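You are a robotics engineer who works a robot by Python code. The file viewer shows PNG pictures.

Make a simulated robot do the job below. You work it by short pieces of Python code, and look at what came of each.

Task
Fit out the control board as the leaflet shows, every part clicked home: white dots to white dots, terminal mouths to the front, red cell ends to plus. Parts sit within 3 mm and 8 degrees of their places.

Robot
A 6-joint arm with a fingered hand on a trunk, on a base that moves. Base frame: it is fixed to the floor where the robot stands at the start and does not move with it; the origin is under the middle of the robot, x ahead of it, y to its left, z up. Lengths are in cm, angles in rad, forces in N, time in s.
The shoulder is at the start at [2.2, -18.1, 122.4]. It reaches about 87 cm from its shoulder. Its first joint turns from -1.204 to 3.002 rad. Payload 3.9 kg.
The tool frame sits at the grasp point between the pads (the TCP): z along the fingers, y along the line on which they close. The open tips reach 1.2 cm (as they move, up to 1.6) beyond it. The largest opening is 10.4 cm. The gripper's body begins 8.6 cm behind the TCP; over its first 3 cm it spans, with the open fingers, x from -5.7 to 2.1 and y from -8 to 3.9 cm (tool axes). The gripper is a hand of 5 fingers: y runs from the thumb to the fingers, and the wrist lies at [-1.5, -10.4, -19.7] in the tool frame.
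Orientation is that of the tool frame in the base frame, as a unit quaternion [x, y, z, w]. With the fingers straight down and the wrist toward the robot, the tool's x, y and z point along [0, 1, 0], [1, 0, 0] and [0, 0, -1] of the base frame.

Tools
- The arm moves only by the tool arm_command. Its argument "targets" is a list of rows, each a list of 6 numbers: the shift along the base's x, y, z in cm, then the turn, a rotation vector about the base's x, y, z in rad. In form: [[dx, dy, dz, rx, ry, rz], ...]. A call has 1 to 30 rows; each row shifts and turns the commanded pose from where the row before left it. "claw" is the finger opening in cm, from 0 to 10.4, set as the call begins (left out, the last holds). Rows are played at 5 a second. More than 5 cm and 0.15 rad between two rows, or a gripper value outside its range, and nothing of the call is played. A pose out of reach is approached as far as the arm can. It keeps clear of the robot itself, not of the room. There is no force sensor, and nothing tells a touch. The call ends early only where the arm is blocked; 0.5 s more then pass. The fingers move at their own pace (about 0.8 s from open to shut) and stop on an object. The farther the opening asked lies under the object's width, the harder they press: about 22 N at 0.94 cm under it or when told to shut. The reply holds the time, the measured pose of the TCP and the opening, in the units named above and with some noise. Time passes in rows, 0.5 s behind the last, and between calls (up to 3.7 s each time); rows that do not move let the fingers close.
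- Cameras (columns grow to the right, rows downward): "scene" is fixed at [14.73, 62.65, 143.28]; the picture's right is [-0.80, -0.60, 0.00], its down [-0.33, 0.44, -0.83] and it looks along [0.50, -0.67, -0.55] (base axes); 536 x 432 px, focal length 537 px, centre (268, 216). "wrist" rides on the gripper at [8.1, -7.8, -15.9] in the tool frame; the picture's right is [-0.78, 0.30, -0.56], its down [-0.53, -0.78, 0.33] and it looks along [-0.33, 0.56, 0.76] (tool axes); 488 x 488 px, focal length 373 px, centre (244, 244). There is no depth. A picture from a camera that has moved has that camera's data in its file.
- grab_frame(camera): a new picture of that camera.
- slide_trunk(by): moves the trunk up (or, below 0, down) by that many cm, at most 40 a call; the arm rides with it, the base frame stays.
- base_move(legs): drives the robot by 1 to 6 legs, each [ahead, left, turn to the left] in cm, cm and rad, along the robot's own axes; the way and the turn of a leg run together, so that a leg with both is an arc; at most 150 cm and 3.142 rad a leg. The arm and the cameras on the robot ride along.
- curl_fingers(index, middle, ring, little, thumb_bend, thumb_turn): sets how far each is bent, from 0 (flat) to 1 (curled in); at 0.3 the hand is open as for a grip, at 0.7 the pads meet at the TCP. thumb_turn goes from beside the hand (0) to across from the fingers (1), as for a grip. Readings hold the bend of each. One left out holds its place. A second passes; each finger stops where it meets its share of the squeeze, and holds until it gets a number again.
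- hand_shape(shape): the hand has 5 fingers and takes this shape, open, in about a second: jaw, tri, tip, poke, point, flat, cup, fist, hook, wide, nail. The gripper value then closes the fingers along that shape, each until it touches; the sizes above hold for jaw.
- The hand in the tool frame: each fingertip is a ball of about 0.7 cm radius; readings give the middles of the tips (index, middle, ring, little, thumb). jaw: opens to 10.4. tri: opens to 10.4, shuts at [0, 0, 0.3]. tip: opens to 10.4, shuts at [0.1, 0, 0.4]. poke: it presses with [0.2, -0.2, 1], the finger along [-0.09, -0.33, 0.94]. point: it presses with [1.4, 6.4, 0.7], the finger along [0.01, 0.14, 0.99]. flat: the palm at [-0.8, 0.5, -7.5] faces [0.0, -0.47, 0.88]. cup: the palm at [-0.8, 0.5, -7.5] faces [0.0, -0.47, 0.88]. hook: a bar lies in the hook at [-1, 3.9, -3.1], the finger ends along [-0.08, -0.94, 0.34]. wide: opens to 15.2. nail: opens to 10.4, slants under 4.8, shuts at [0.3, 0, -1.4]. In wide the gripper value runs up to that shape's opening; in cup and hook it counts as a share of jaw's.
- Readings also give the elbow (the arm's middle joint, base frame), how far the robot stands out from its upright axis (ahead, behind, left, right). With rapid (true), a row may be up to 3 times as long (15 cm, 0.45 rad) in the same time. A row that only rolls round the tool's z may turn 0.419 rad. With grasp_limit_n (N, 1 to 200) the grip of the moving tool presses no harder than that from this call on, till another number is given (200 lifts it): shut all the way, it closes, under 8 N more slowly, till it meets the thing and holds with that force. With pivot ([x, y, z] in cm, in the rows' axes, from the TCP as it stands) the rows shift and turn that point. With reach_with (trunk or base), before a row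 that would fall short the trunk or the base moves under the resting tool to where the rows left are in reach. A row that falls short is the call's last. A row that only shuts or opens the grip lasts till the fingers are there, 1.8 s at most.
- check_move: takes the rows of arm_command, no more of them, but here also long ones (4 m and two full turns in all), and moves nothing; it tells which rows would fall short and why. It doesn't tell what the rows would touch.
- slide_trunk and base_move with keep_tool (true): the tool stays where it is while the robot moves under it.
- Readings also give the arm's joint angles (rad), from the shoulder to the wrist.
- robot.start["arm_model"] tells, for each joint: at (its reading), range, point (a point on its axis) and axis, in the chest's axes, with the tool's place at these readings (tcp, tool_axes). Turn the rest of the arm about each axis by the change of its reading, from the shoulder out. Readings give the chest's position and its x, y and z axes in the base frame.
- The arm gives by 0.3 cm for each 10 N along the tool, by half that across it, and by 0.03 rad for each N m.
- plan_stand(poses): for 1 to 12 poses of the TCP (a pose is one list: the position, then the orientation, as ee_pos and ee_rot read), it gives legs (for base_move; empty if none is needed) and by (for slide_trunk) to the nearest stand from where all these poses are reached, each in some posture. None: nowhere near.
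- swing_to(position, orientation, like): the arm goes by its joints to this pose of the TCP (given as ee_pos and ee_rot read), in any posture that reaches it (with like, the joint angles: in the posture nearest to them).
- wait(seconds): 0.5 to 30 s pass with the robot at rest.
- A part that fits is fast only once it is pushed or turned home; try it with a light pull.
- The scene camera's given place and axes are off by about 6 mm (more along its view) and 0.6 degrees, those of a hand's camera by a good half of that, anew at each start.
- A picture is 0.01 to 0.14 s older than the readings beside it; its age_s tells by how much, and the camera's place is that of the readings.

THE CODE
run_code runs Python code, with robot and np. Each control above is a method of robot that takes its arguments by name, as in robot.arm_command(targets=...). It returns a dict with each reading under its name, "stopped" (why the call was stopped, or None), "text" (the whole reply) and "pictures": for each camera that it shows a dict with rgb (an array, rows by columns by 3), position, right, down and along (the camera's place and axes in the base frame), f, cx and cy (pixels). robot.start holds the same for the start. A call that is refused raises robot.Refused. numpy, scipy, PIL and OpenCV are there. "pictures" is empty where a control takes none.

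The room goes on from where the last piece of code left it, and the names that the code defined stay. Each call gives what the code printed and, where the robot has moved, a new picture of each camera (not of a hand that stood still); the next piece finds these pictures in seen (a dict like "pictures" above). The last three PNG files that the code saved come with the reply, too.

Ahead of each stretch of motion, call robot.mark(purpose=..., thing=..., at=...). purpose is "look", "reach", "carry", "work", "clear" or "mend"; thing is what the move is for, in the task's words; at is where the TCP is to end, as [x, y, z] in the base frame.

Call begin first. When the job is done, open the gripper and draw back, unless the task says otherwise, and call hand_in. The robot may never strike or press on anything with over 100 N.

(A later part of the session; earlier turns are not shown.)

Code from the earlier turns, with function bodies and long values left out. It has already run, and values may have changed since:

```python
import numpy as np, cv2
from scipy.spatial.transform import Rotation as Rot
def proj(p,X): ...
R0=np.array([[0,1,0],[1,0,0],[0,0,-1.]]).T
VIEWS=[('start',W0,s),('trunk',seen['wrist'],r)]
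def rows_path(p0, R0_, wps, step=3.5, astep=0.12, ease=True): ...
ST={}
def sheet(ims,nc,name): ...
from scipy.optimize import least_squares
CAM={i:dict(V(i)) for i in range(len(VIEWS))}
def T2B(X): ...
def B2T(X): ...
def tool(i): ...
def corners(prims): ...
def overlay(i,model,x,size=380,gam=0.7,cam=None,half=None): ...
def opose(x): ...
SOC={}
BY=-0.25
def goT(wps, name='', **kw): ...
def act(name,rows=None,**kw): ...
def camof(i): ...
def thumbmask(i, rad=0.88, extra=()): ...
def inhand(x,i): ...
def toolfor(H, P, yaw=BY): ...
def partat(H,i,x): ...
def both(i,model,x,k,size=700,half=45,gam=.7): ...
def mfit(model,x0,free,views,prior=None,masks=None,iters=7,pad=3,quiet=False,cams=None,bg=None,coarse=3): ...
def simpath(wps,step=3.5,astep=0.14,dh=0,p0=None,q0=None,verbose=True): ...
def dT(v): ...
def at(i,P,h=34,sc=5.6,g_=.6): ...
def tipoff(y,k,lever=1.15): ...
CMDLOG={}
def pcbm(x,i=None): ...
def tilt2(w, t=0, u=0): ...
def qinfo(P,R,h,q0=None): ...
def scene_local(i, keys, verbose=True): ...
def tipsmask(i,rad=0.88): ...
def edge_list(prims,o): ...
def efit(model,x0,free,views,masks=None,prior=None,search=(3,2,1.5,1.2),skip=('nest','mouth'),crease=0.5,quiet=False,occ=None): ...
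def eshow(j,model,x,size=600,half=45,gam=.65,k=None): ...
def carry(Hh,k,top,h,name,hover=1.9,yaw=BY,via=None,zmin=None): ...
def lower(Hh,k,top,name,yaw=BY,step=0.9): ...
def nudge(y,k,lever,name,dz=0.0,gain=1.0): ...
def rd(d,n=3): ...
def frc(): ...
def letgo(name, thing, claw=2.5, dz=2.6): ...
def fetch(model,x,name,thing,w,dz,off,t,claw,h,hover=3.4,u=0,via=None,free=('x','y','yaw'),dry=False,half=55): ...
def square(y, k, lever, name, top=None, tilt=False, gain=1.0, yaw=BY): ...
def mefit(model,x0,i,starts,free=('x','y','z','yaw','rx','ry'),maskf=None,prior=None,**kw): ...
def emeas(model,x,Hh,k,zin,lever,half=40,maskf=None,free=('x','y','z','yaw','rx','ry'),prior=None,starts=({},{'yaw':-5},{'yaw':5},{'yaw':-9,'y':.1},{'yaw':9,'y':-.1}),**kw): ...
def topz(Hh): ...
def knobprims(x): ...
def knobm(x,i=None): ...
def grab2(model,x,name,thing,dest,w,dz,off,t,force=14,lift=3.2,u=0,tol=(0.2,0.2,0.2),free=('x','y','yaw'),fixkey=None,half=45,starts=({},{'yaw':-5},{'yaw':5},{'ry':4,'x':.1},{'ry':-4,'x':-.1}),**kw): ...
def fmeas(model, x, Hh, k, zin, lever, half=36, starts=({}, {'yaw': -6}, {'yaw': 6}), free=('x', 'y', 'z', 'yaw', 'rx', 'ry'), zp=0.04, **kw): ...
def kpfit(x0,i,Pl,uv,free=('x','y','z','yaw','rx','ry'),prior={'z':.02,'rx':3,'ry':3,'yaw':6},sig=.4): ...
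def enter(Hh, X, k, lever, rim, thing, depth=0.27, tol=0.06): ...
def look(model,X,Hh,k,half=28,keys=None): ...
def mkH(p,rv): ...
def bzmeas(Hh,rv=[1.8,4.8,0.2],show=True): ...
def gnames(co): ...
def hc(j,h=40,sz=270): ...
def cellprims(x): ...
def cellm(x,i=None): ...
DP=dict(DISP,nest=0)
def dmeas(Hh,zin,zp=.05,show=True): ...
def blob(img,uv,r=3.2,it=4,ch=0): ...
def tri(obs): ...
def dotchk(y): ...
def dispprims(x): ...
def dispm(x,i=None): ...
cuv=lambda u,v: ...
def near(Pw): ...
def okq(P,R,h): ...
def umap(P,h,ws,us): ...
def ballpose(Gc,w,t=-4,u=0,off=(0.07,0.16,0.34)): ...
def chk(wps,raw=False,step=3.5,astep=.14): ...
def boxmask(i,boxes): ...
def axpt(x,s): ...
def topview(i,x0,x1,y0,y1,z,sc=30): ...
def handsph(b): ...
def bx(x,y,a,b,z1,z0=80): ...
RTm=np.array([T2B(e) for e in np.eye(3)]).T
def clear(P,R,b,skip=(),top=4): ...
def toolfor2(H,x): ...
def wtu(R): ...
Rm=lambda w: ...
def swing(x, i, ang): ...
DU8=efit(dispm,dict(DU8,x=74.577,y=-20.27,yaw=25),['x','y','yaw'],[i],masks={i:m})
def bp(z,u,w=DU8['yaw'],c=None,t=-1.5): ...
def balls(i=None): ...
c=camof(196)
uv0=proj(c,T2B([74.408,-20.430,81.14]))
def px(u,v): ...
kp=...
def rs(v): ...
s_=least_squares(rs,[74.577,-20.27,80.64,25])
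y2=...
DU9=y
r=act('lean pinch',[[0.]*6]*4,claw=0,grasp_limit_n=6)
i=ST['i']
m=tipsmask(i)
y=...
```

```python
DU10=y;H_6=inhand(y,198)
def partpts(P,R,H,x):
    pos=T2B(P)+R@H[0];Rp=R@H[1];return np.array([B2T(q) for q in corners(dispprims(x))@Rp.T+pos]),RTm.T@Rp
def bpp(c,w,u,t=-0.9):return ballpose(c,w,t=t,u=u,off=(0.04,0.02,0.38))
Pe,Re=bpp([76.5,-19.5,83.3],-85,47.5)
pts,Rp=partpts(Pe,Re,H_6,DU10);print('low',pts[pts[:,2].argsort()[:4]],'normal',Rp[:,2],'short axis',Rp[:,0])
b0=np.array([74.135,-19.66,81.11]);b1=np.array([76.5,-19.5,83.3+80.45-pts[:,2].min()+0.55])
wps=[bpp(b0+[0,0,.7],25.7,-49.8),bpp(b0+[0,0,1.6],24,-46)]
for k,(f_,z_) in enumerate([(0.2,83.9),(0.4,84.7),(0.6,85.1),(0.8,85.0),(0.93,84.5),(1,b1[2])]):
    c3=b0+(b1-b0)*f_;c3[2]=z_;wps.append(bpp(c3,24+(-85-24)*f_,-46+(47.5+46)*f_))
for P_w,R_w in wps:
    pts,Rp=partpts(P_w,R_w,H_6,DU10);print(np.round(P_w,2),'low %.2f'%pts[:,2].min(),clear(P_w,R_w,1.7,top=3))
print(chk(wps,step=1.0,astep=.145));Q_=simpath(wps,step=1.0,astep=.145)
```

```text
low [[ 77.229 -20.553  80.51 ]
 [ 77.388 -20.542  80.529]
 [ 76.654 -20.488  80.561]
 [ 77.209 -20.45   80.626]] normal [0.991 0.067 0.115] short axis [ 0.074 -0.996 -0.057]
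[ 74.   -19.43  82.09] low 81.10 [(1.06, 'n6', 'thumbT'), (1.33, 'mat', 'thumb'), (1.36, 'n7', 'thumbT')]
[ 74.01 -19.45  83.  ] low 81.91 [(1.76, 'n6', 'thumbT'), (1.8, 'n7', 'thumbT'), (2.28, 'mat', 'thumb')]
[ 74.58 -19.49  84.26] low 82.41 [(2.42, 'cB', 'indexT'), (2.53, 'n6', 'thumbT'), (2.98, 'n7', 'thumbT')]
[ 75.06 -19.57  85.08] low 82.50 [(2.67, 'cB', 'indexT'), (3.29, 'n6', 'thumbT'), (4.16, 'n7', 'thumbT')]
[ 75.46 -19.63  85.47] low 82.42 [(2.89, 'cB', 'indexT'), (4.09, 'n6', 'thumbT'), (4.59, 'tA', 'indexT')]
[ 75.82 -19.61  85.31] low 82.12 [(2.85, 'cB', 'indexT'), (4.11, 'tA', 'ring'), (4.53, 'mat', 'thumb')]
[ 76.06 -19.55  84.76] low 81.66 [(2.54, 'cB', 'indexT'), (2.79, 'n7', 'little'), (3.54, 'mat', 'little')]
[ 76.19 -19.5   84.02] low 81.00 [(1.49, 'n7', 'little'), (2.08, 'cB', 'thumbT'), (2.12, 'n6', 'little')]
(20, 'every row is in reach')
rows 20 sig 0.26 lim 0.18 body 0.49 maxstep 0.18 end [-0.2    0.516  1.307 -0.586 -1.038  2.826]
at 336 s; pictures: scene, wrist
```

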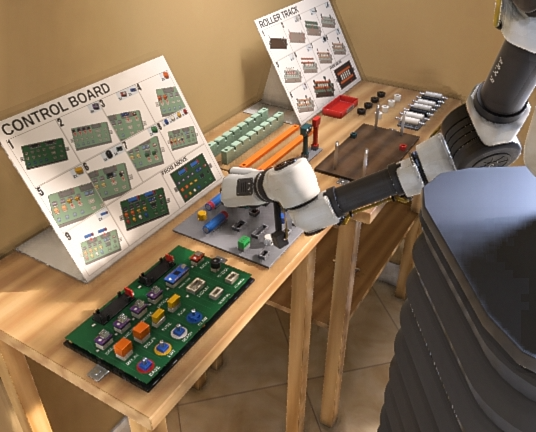

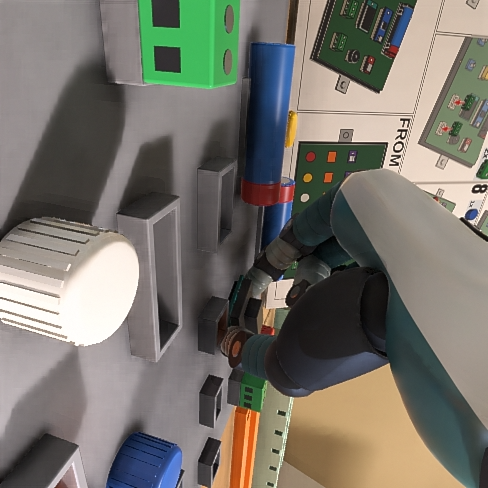

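```python
robot.mark(purpose='mend',thing='display',at=[float(a) for a in T2B(wps[-1][0])])
r=goT(wps,'roll on end',step=1.0,astep=.145)
print(r['fingertips'],r['width']);i=ST['i'];print(balls(),wtu(tool(i)[1]))
x=partat(H_6,i,DU10);m=tipsmask(i)
p,Rt=tool(i);pts,Rp=partpts(B2T(p),Rt,H_6,DU10);print(pts[pts[:,2].argsort()[:3]],Rp[:,2],Rp[:,0])
sheet([overlay(i,dispm,x,700,.6,cam=camof(i),half=50),at(i,[x['x']-.5,x['y'],x['z']],h=50,sc=7)],2,'a.png')
```

```text
loc [22, 0, 0, 0] med 0.12 out 0 [ 0.021 -0.038 -0.063] [-0.8  1.   0.1]
roll on end #199 t 341.0 T-tcp [ 76.405 -19.503  84.085] err [ 0.054 -0.052  0.753] rot [ 37.22 -37.04 -80.4 ] w 2.02 idx [0.11 1.66 0.41] th [ 0.06 -1.98  0.33] stop None
[[0.11, 1.66, 0.41], [-0.77, -0.28, -5.4], [-2.49, -0.57, -6.16], [-3.66, -0.6, -6.71], [0.06, -1.98, 0.33]] 2.02
[array([ 76.93, -21.31,  83.98]), array([ 76.61, -17.68,  83.9 ])] {'w': np.float64(-84.9), 'u': np.float64(47.9), 't': np.float64(-2.1)}
[[ 77.453 -20.611  81.093]
 [ 77.611 -20.603  81.112]
 [ 76.878 -20.538  81.138]] [0.991 0.054 0.123] [ 0.06  -0.997 -0.043]
at 341 s; pictures: scene, wrist, a.png
```

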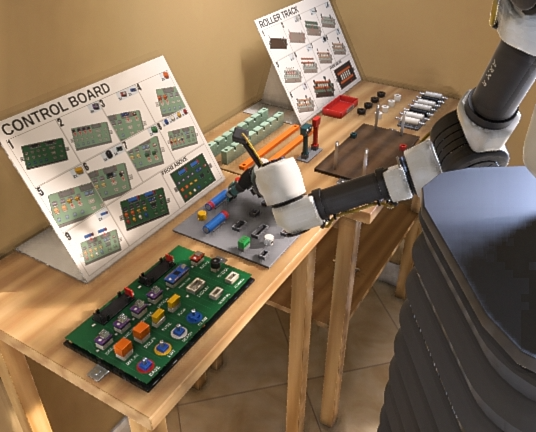

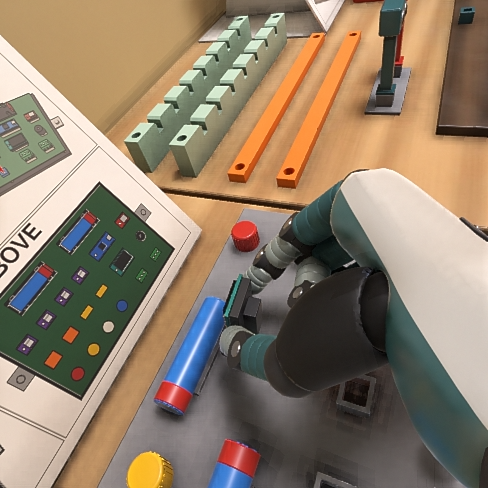

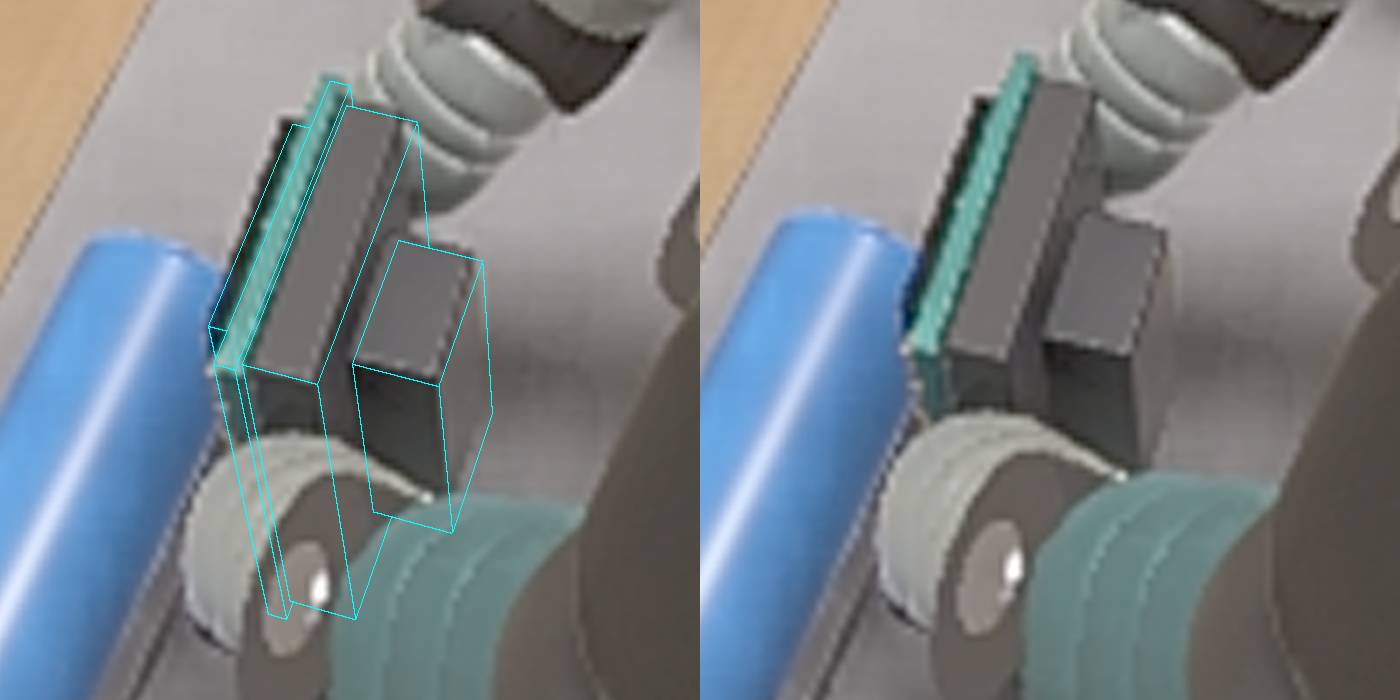

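```python
ST['ez']=0.75
r=act('stand on end',[dT([0,0,-0.4]),dT([0,0,-0.3]),dT([-0.2,0,-0.06]),dT([-0.25,0,-0.07])])
print(r['fingertips'],r['width'],frc());i=ST['i'];print(balls(),wtu(tool(i)[1]))
x=partat(H_6,i,DU10);m=tipsmask(i)
sheet([overlay(i,dispm,x,700,.6,cam=camof(i),half=50),at(i,[x['x']-.5,x['y'],x['z']],h=50,sc=7)],2,'a.png')
```

```text
loc [20, 0, 0, 0] med 0.12 out 0 [ 0.026 -0.     0.059] [-0.4 -0.4  0.1]
stand on end #200 t 342.1 T-tcp [ 75.984 -19.534  83.313] err [ 0.083 -0.084  0.811] rot [ 37.06 -36.79 -80.31] w 2.05 idx [0.11 1.66 0.41] th [ 0.06 -1.98  0.33] stop None
[[0.11, 1.66, 0.41], [-0.77, -0.28, -5.4], [-2.49, -0.57, -6.16], [-3.66, -0.6, -6.71], [0.06, -1.98, 0.33]] 2.05 2.0216367853905126
[array([ 76.51, -21.34,  83.2 ]), array([ 76.19, -17.71,  83.13])] {'w': np.float64(-84.8), 'u': np.float64(47.7), 't': np.float64(-2.1)}
at 342 s; pictures: scene, wrist, a.png
```

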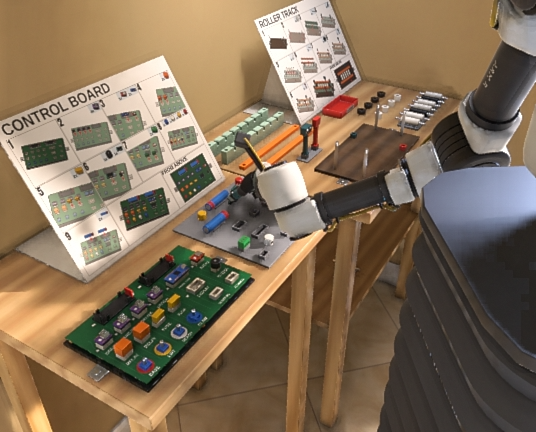

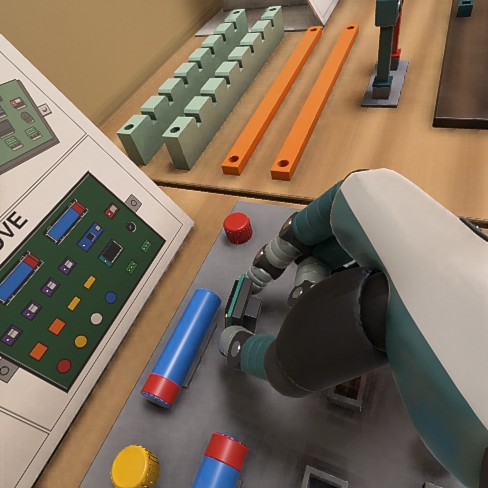

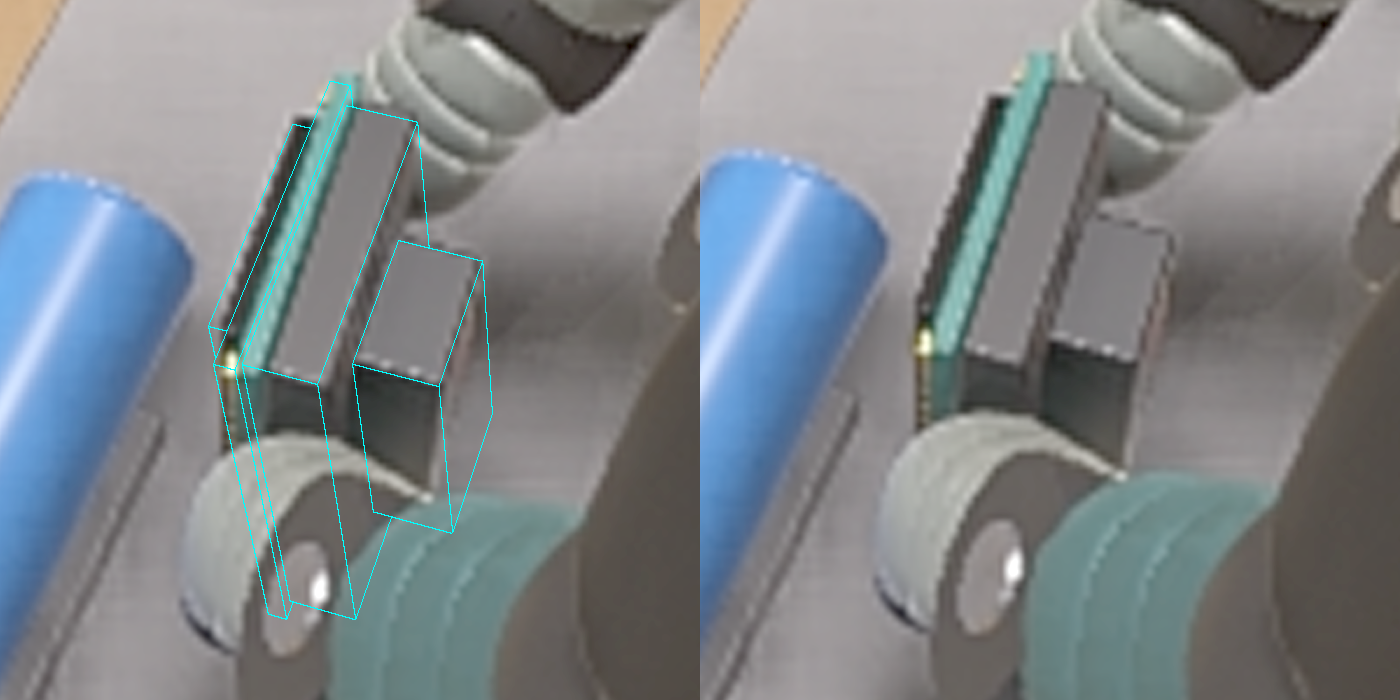

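```python
rows0=[[0.]*6]*3
Ph,Rh=ballpose([74.9,-19.55,83.3],-85,t=-1.5,u=0)
dp=ST['cp']-ST['p'];dR=ST['cR']@ST['R'].T
Pm,Rm_=ballpose([75.8,-19.55,83.7],-85,t=-1.5,u=28)
rows=rows_path(ST['cp'],ST['cR'],[(T2B(Pm)+dp-[0,0,.06],dR@Rm_),(T2B(Ph)+dp-[0,0,.06],dR@Rh)],1.5,.145)
robot.mark(purpose='mend',thing='display',at=[float(a) for a in T2B(Ph)])
r=act('let settle',rows0+[[float(a) for a in q] for q in rows],claw=3.3)
print(r['fingertips'],r['width']);i=ST['i'];print(balls(),wtu(tool(i)[1]))
sheet([at(i,[74.9,-19.5,81.5],h=60,sc=6)],1,'a.png')
```

```text
loc [10, 0, 0, 0] med 0.25 out 0 [0.068 0.049 0.034] [0.2 0.2 0.7]
let settle #201 t 345.3 T-tcp [ 74.922 -19.343  83.534] err [ 0.19  -0.039  0.768] rot [ -0.98  -0.97 -84.61] w 3.24 idx [-0.02  2.42  0.39] th [ 0.   -2.45  0.34] stop None
[[-0.02, 2.42, 0.39], [-0.76, -0.43, -4.81], [-2.53, -0.69, -5.66], [-3.6, -0.8, -6.13], [0.0, -2.45, 0.34]] 3.24
[array([ 75.2 , -21.93,  83.2 ]), array([ 74.76, -17.08,  83.14])] {'w': np.float64(-84.6), 'u': np.float64(-0.1), 't': np.float64(-1.3)}
at 345 s; pictures: scene, wrist, a.png
```

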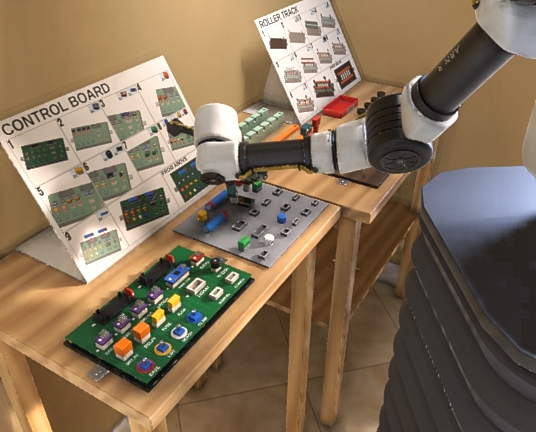

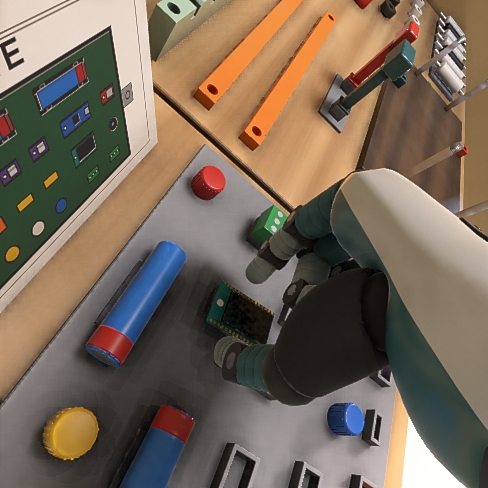

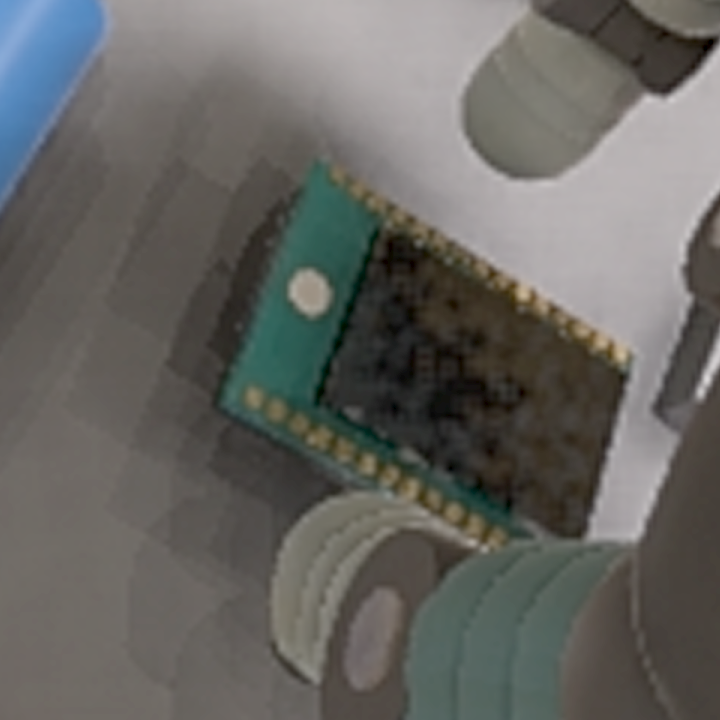

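```python
print(rd({k:v for k,v in DP.items()}))
m=tipsmask(i)
x=dict(DU10,x=74.7,y=-19.5,z=81.83,yaw=-88,rx=0,ry=0,scr=1)
y=mefit(dispm,x,i,({},{'x':.2},{'x':-.2},{'yaw':-5},{'y':.2},{'y':-.2}),free=('x','y','yaw'),maskf=lambda j:m,search=(5,3,2,1.5,1.2));print(rd({k:y[k] for k in('x','y','z','yaw','rx','ry')}))
y2=efit(dispm,y,['x','y','z','yaw','rx','ry'],[i],masks={i:m})
DV=y
sheet([eshow(i,dispm,y,size=700,half=50,gam=.6)],1,'a.png')
```

```text
{'x': 74.645, 'y': -16.933, 'z': 81.82, 'yaw': 0.3, 'rx': 0, 'ry': 0, 'a': 1.26, 'b': 1.981, 'tp': 0.16, 'i': 0.11, 'hb': 0.696, 'dy': 1.607, 'dr': 0.22, 'ha': 0.906, 'hy': -0.318, 'hl': 1.514, 'hh': 0.188, 'n': 15, 'px': 1.142, 'nest': 0, 'na': 0.598, 'nb': 1.217, 'nz': 0.662, 'nh': 0.668, 'rms': 9.08}
  starts [(np.float64(0.43), np.float64(-85.6), 0, 0), (np.float64(0.44), np.float64(-85.6), 0, 0), (np.float64(0.44), np.float64(-85.6), 0, 0), (np.float64(0.45), np.float64(-84.6), 0, 0), (np.float64(0.46), np.float64(-85.6), 0, 0), (np.float64(0.57), np.float64(-84.7), 0, 0)]
{'x': 75.022, 'y': -19.698, 'z': 81.83, 'yaw': -85.581, 'rx': 0, 'ry': 0}
  E: x=74.966(0.04) y=-19.757(0.06) z=81.722(0.11) yaw=-86.381(0.53) rx=-2.640(0.96) ry=1.239(0.85) cost 0.39 n 259
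at 345 s; pictures: a.png
```

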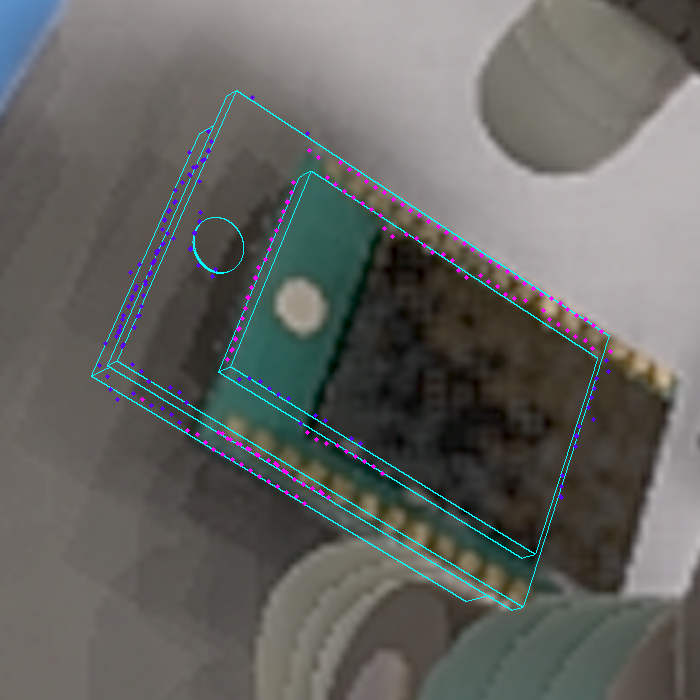

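```python
x=dict(DV,x=74.15,y=-19.75)
y=mefit(dispm,x,i,({},{'x':.15},{'x':-.15}),free=('x','y','yaw'),maskf=lambda j:m);print(rd({k:y[k] for k in('x','y','z','yaw','rx','ry')}))
a=eshow(i,dispm,y,size=700,half=50,gam=.6)
y2=efit(dispm,y,['x','y','z','yaw','rx','ry'],[i],masks={i:m})
DV=y
y3=mfit(pcbm,dict(DP,x=y['x'],y=y['y'],yaw=y['yaw']),['x','y','z','yaw','rx','ry'],[i],masks={i:m},iters=6)
sheet([a,overlay(i,pcbm,y3,700,.6,half=50)],2,'a.png')
```

```text
starts [(np.float64(0.44), np.float64(-84.6), 0, 0), (np.float64(0.44), np.float64(-84.6), 0, 0), (np.float64(0.44), np.float64(-84.6), 0, 0)]
{'x': 74.186, 'y': -19.761, 'z': 81.83, 'yaw': -84.58, 'rx': 0, 'ry': 0}
  E: x=73.913(0.05) y=-20.096(0.07) z=81.304(0.13) yaw=-86.382(0.51) rx=-8.684(0.78) ry=2.073(0.99) cost 0.50 n 226
x=74.197 y=-19.725 z=81.883 yaw=-85.043 rx=-0.306 ry=3.174 rms 11.0 [201]
at 345 s; pictures: a.png
```

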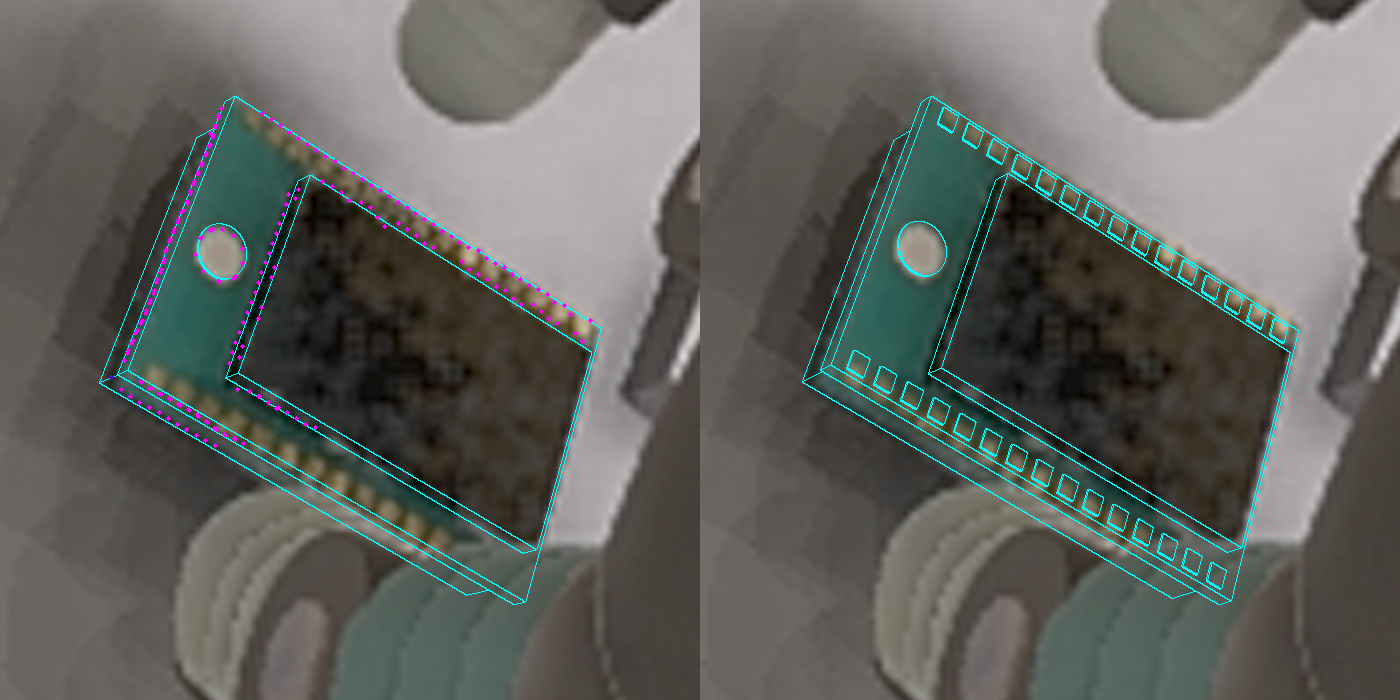

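```python
DV=dict(DV,x=74.19,y=-19.745,yaw=-84.8,z=81.83)
Pg,Rg=ballpose([DV['x'],DV['y'],81.83-0.22],DV['yaw'],t=-1.5,u=0);print(Pg,clear(Pg,Rg,2.45))
robot.mark(purpose='reach',thing='display',at=[float(a) for a in T2B(Pg)])
r=goT([(Pg+[0,0,1.15],Rg),(Pg,Rg)],'at disp 2',step=.6,extra=1)
i=ST['i'];print(balls(),wtu(tool(i)[1]),r['fingertips']);m=tipsmask(i)
y=efit(dispm,DV,['x','y','yaw'],[i],masks={i:m})
y3=mfit(pcbm,dict(DP,x=y['x'],y=y['y'],yaw=y['yaw']),['x','y','z','yaw','rx','ry'],[i],masks={i:m},iters=6)
print(inhand(y,i)[0])
sheet([eshow(i,dispm,y,size=700,half=50,gam=.6),overlay(i,pcbm,y3,700,.6,half=50)],2,'a.png')
```

```text
[ 74.105 -19.583  81.946] [(1.27, 'mat', 'thumb'), (1.66, 'tA', 'index'), (1.82, 'n6', 'thumbT'), (2.51, 'cA', 'thumb')]
  loc [6, 0, 0, 0] med 0.16 out 0 [ 0.06  -0.037  0.021] [-0.2 -0.1  0. ]
at disp 2 #202 t 346.7 T-tcp [ 74.006 -19.689  81.869] err [ 0.091 -0.144  0.692] rot [ -1.09  -1.47 -84.52] w 3.24 idx [-0.02  2.42  0.39] th [ 0.   -2.45  0.34] stop None
[array([ 74.29, -22.27,  81.55]), array([ 73.84, -17.42,  81.46])] {'w': np.float64(-84.5), 'u': np.float64(0.2), 't': np.float64(-1.7)} [[-0.02, 2.42, 0.39], [-0.76, -0.43, -4.81], [-2.53, -0.69, -5.66], [-3.6, -0.8, -6.13], [0.0, -2.45, 0.34]]
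  E: x=74.176(0.01) y=-19.786(0.01) yaw=-83.958(0.24) cost 0.49 n 216
x=74.199 y=-19.721 z=81.867 yaw=-83.631 rx=1.335 ry=-0.360 rms 9.2 [202]
[0.16  0.113 0.043]
at 347 s; pictures: scene, wrist, a.png
```

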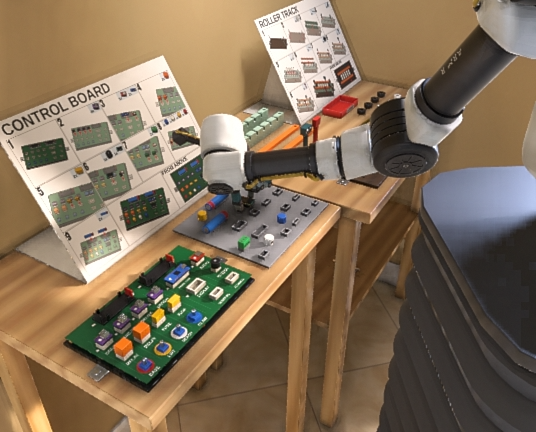

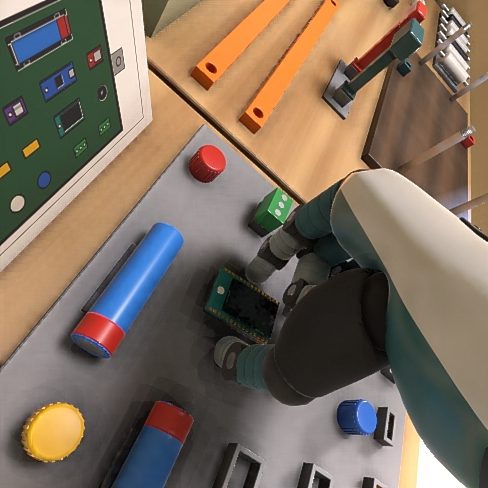

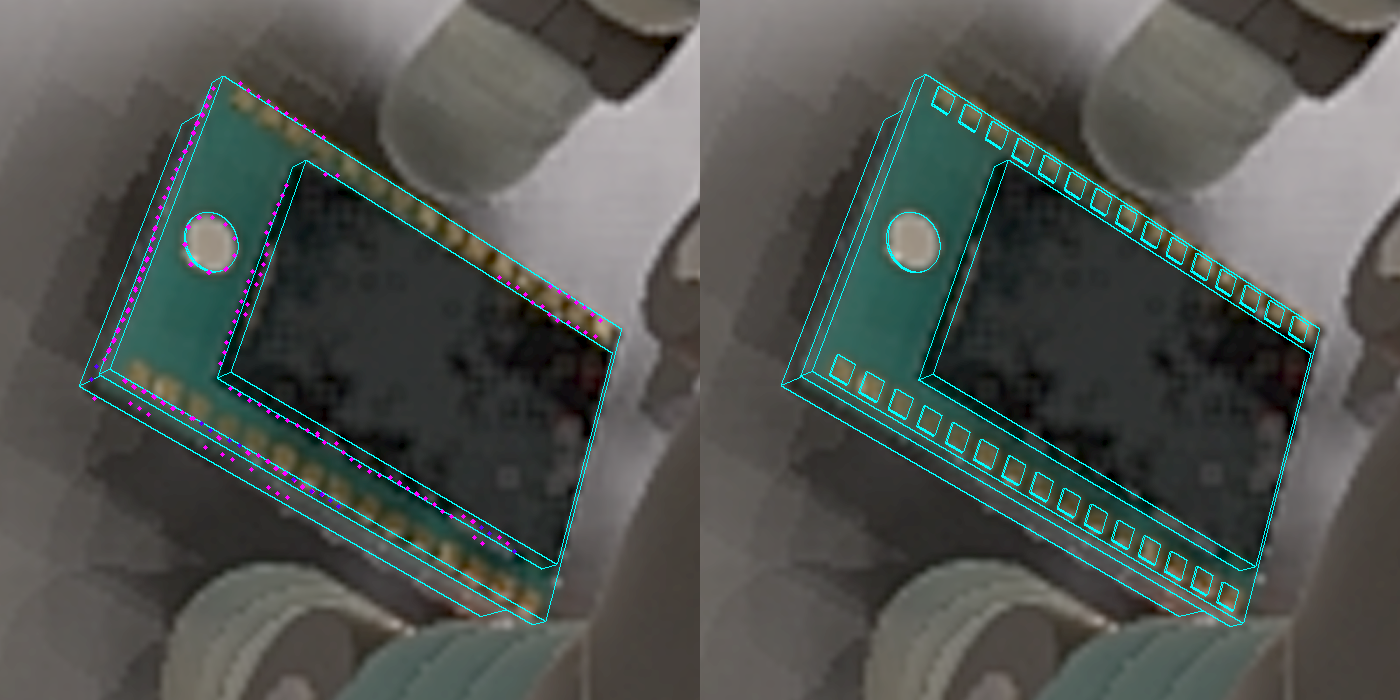

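```python
robot.mark(purpose='carry',thing='display',at=[float(a) for a in T2B([SOC['disp']['x'],SOC['disp']['y'],83.6])])
DV=dict(DV,x=y['x'],y=y['y'],yaw=y['yaw'])
r=act('lift disp 2',[dT([0.08,0.03,0.08]),[0.]*6,[0.]*6,[0.]*6,dT([0,0,.35]),dT([0,0,1.0]),dT([0,0,1.6])],claw=0,grasp_limit_n=10)
i=ST['i'];print(r['width'],r['fingertips']);m=tipsmask(i)
p,Rt=tool(i);H_7=(np.array([0.08,0.15,0.12]),inhand(DV,202)[1])
x=partat(H_7,i,DP)
ye=efit(pcbm,x,['x','y','z','yaw','rx','ry'],[i],masks={i:thumbmask(i)},prior={'z':.04},skip=('nest','pin1_','pin-1_'))
y3=mfit(pcbm,ye,['x','y','z','yaw','rx','ry'],[i],masks={i:tipsmask(i,.85)|thumbmask(i)},prior={'z':.04},iters=6)
for q in (ye,y3):
    Hn=inhand(q,i);print(Hn[0],np.degrees(Rot.from_matrix(R0@Hn[1]).as_rotvec()))
sheet([overlay(i,pcbm,y3,700,.6,half=50),at(i,[y3['x'],y3['y'],y3['z']],h=50,sc=7)],2,'a.png')
```

```text
loc [7, 0, 1, 1] med 0.32 out 1 [ 0.048  0.042 -0.004] [ 0.1  0.4 -0.3]
lift disp 2 #203 t 348.6 T-tcp [ 74.189 -19.552  85.06 ] err [ 0.193 -0.037  0.853] rot [ -1.1   -1.52 -84.62] w 2.26 idx [0.08 1.52 0.28] th [ 0.02 -1.81  0.29] stop None
2.26 [[0.08, 1.52, 0.28], [-0.78, -0.3, -5.63], [-2.5, -0.53, -6.44], [-3.61, -0.64, -6.89], [0.02, -1.81, 0.29]]
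  E: x=74.325(0.01) y=-19.680(0.02) z=85.027(0.03) yaw=-82.717(0.24) rx=-2.537(0.34) ry=-2.960(0.54) cost 0.52 n 323
x=74.351 y=-19.629 z=85.069 yaw=-83.330 rx=-0.253 ry=-1.700 rms 9.6 [203]
[0.124 0.14  0.038] [-2.65  -1.303  1.886]
[ 0.154  0.092 -0.006] [-0.406 -0.005  1.3  ]
at 349 s; pictures: scene, wrist, a.png
```

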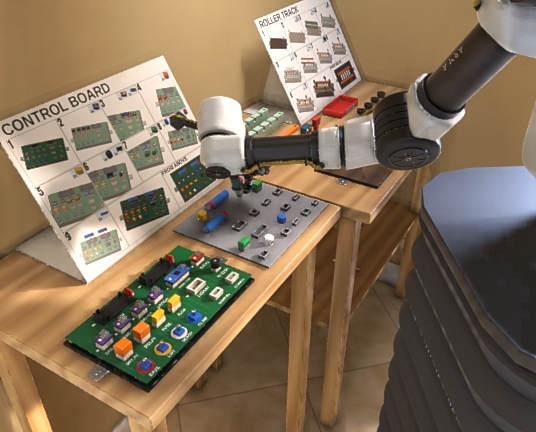

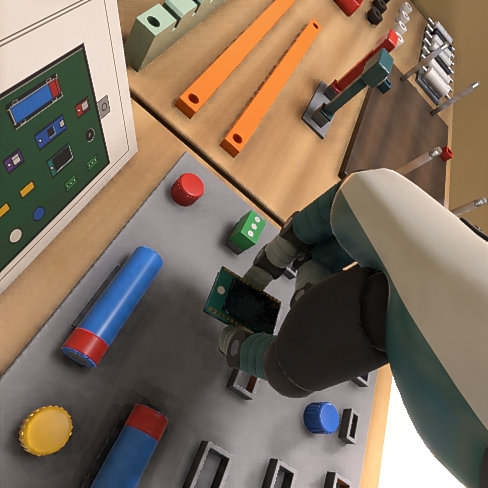

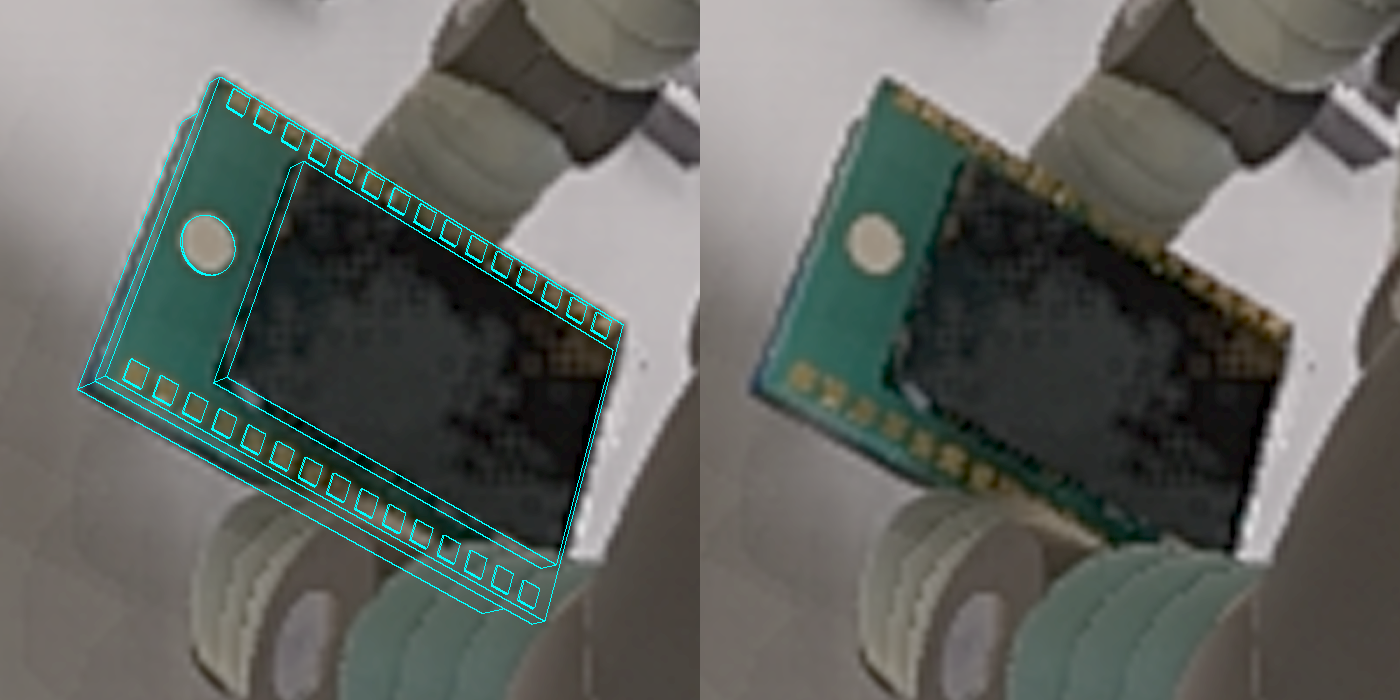

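```python
yav=dict(y3,**{q:(y3[q]+ye[q])/2 for q in('x','y','z','yaw','rx','ry')});H_7=inhand(yav,i);print(H_7[0])
Pn=toolfor(H_7,[SOC['disp']['x'],SOC['disp']['y'],83.70],BY);print(Pn[0],wtu(Pn[1]),qinfo(*Pn,40.7))
wps=[([73.3,-16.5,86.0],tilt2(-75,-1.5,0)),([67.2,4.2,86.0],tilt2(-12,-1.5,0)),(Pn[0]+[0,0,1.7],Pn[1]),(Pn[0]+[0,0,1.0],Pn[1])]
print(chk(wps,step=2.8,astep=.14));simpath(wps,step=2.8,astep=.14)
robot.mark(purpose='carry',thing='display',at=[float(a) for a in T2B(Pn[0])])
r=goT(wps,'carry disp 2',step=2.8,astep=.14,extra=1)
print(r['width'],r['fingertips'])
y,H_7b=dmeas(H_7,None)
```

```text
[0.139 0.116 0.016]
[66.156  7.319 83.714] {'w': np.float64(-1.9), 'u': np.float64(1.5), 't': np.float64(0.7)} ([-0.07, 0.11, 1.73, -0.27, -1.15, 0.73], 'lim 0.52 (j1)', 'body 0.10', 'sig 0.43')
(12, 'every row is in reach')
rows 12 sig 0.31 lim 0.34 body 0.10 maxstep 0.14 end [-0.072  0.119  1.762 -0.265 -1.178  0.724]
  loc [42, 16, 0, 0] med 0.07 out 1 [ 0.028 -0.078  0.019] [-0.6  1.1  0. ]
carry disp 2 #204 t 351.6 T-tcp [65.96   7.301 84.706] err [-0.002 -0.055  0.845] rot [ 2.13  0.46 -2.1 ] w 2.23 idx [0.08 1.52 0.28] th [ 0.02 -1.81  0.29] stop None
2.23 [[0.08, 1.52, 0.28], [-0.86, -0.2, -5.79], [-2.5, -0.53, -6.5], [-3.62, -0.55, -7.16], [0.02, -1.81, 0.29]]
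  in hand [ 0.162  0.116 -0.024] [-1.294 -0.188  1.404]
  part at 66.082 7.458 84.734  tip off -0.201 0.023  rx 0.8 ry 0.3 yaw -0.7
at 352 s; pictures: scene, wrist, a.png
```

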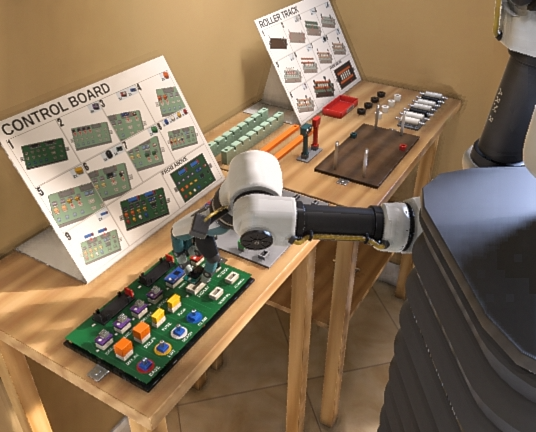

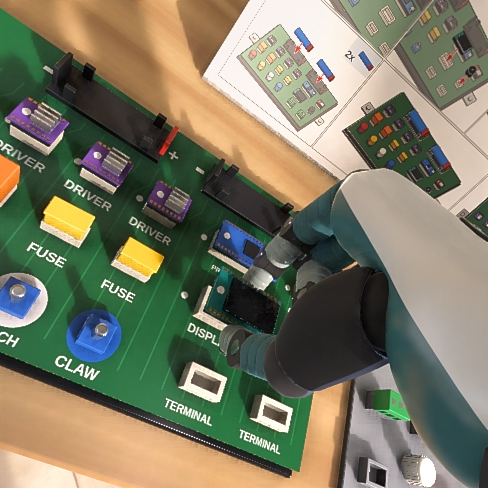

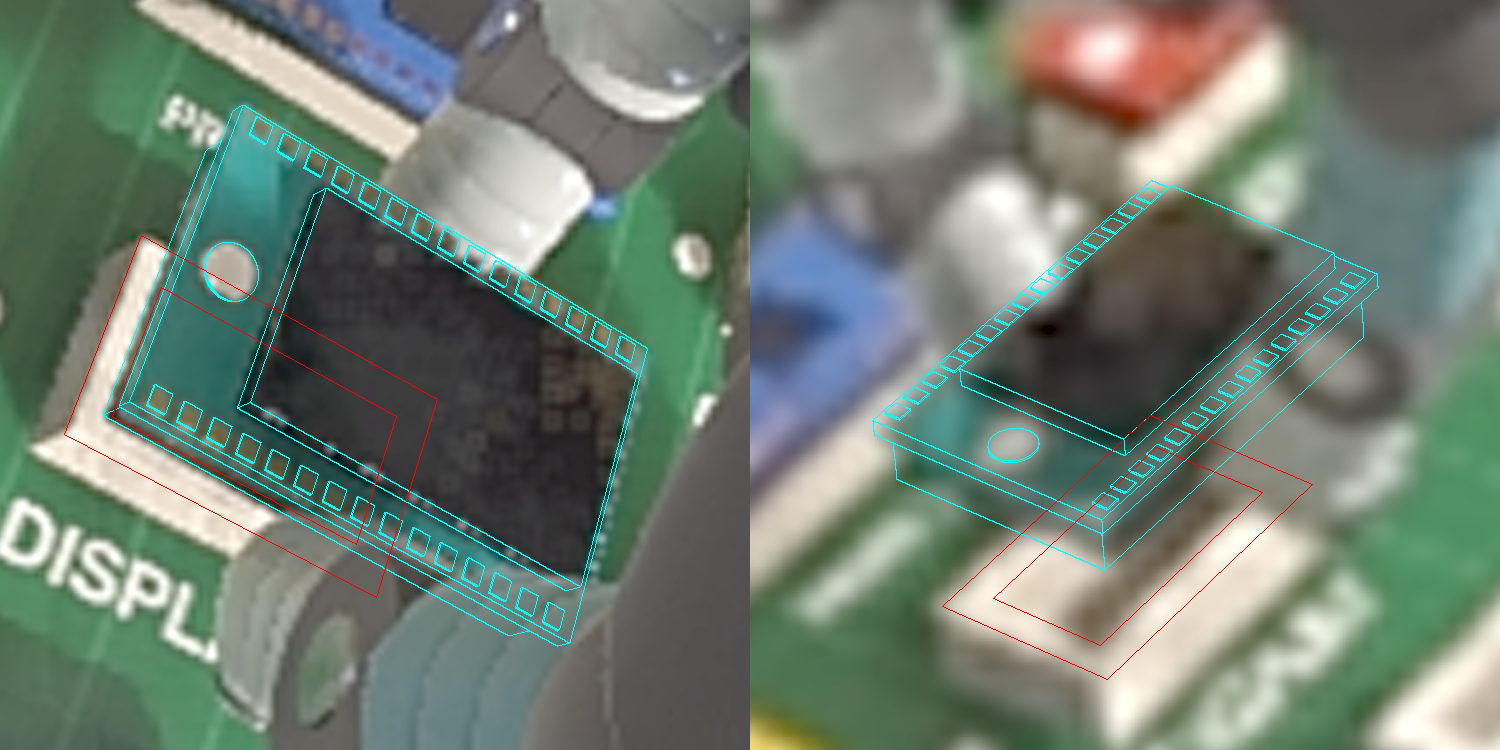

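```python
def dfit(i,x0,zp=.08):
    msk=tipsmask(i,.85)|thumbmask(i)
    ye=efit(pcbm,x0,['x','y','z','yaw','rx','ry'],[i],masks={i:thumbmask(i)},prior={'z':zp},skip=('nest','pin1_','pin-1_'),quiet=True)
    y=mfit(pcbm,ye,['x','y','z','yaw','rx','ry'],[i],masks={i:msk},prior={'z':zp},iters=6,quiet=True)
    y=dict(y,**{q:(y[q]+ye[q])/2 for q in('x','y','z','yaw','rx','ry')})
    c=camof('S%d'%i);pos,R_o=opose(y);Xp=pos+R_o@[0,DP['dy'],0.02];up=proj(c,Xp);ub=blob(c['rgb'],up);uw=blob(CAM[i]['rgb'],proj(CAM[i],Xp),7)
    Xd=B2T(tri([(CAM[i],uw,25),(c,ub,1)]));Hn=inhand(y,i)
    return y,Xd,Hn,uw,ub
for j in (176,177,178,179,180,181,182,183,204):
    scene_local(j,['t1','t2'],False)
    x0=partat(H_7b,j,DP)
    y_,Xd,Hn,uw,ub=dfit(j,x0);y_,Xd,Hn,uw,ub=dfit(j,y_)
    p,Rt=tool(j);cp=CMDLOG[j][0]
    print(j,VIEWS[j][0][:10],'tcp',np.round(B2T(p),2),'ez %.2f'%(VIEWS[j][2]['ee_pos'][2]-cp[2]),'part %.2f %.2f %.2f rx %.1f ry %.1f yaw %.1f'%tuple(y_[q] for q in('x','y','z','rx','ry','yaw')),'tipoff',np.round(tipoff(y_,'disp',1.35),2),'dot',np.round(Xd,2),'hand',np.round(Hn[0],2),np.round(uw,1))
```

```text
176 carry disp tcp [66.37  7.1  84.9 ] ez 0.74 part 66.53 7.25 85.02 rx -1.3 ry -1.6 yaw 0.0 tipoff [ 0.29 -0.24] dot [66.58  8.82 84.91] hand [ 0.15  0.16 -0.12] [222.7 288.6]
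177 lower disp tcp [66.01  7.31 83.86] ez 0.90 part 66.17 7.42 83.87 rx -0.3 ry -7.0 yaw -0.2 tipoff [ 0.06 -0.04] dot [66.28  8.99 83.78] hand [ 0.12  0.16 -0.01] [222.7 288.6]
178 into mouth tcp [66.15  7.39 83.42] ez 0.96 part 66.55 7.40 83.31 rx -0.9 ry -2.1 yaw -1.2 tipoff [ 0.33 -0.08] dot [66.41  9.13 83.56] hand [0.01 0.4  0.12] [224.  287.2]
179 slide tcp [66.1   7.38 83.41] ez 0.83 part 66.44 7.46 83.49 rx -0.2 ry -1.5 yaw -1.4 tipoff [0.2 0. ] dot [66.45  9.09 83.51] hand [ 0.09  0.34 -0.07] [224.6 286.1]
180 recentre tcp [66.05  7.35 83.55] ez 0.62 part 66.47 7.36 83.54 rx -0.5 ry -2.3 yaw -1.6 tipoff [ 0.24 -0.11] dot [66.43  9.04 83.69] hand [0.02 0.42 0.03] [225.2 285.6]
181 centre tcp [65.72  7.17 83.61] ez 0.77 part 65.96 7.26 83.76 rx -0.3 ry -2.8 yaw 2.4 tipoff [-0.25 -0.2 ] dot [65.99  8.87 83.74] hand [ 0.09  0.24 -0.14] [224.7 287.1]
182 centre tcp [66.05  7.36 83.68] ez 0.80 part 66.40 7.37 83.63 rx 0.5 ry -3.6 yaw 2.5 tipoff [ 0.21 -0.07] dot [66.32  9.07 83.83] hand [0.01 0.35 0.06] [224.6 287.1]
183 into mouth tcp [66.07  7.43 83.38] ez 0.91 part 66.43 7.46 83.52 rx -1.1 ry -1.4 yaw 0.7 tipoff [ 0.19 -0.02] dot [66.36  9.12 83.59] hand [ 0.04  0.36 -0.13] [225.5 286.8]
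204 carry disp tcp [65.96  7.3  84.71] ez 0.82 part 66.04 7.49 84.82 rx 1.0 ry 0.3 yaw -0.6 tipoff [-0.24  0.06] dot [66.09  9.09 84.78] hand [ 0.2   0.07 -0.11] [220.8 289.9]
at 352 s; pictures: none, as the robot has not moved
```

```python
def dstat(Hh):
    i=ST['i'];scene_local(i,['t1','t2'],False)
    y_,Xd,Hn,uw,ub=dfit(i,partat(Hh,i,DP),.05)
    print('  tcp',np.round(B2T(tool(i)[0]),2),'part %.2f %.2f %.2f rx %.1f ry %.1f yaw %.1f'%tuple(y_[q] for q in('x','y','z','rx','ry','yaw')),'tipoff',np.round(tipoff(y_,'disp',1.35),2),'dot',np.round(Xd,2),'hand',np.round(Hn[0],2),np.round(uw,1),'F %.1f'%frc(),'w',ST['r']['width'])
    sheet([both(i,pcbm,y_,'disp',750,54,.6),both('S%d'%i,pcbm,y_,'disp',750,20,.6)],2,'a.png');return y_,Xd,Hn
ST['ez']=0.83
r=act('lower disp 2',[dT([0.2,0,-0.35]),dT([0.09,0.01,-0.3]),dT([0,0,-0.1]),[0.]*6])
y,Xd,Hn=dstat(H_7b)
```

```text
loc [42, 17, 0, 0] med 0.06 out 1 [ 0.039 -0.037  0.053] [ 0.1  1.4 -0.4]
lower disp 2 #205 t 352.4 T-tcp [66.243  7.272 83.912] err [-0.009 -0.094  0.801] rot [ 2.12  0.45 -2.15] w 2.23 idx [0.08 1.52 0.28] th [ 0.02 -1.81  0.29] stop None
  tcp [66.24  7.27 83.91] part 66.34 7.46 83.98 rx 1.4 ry -0.4 yaw -0.6 tipoff [0.07 0.03] dot [66.38  9.06 83.97] hand [ 0.19  0.09 -0.06] [220.8 289.9] F -1.0 w 2.23
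at 352 s; pictures: scene, wrist, a.png
```

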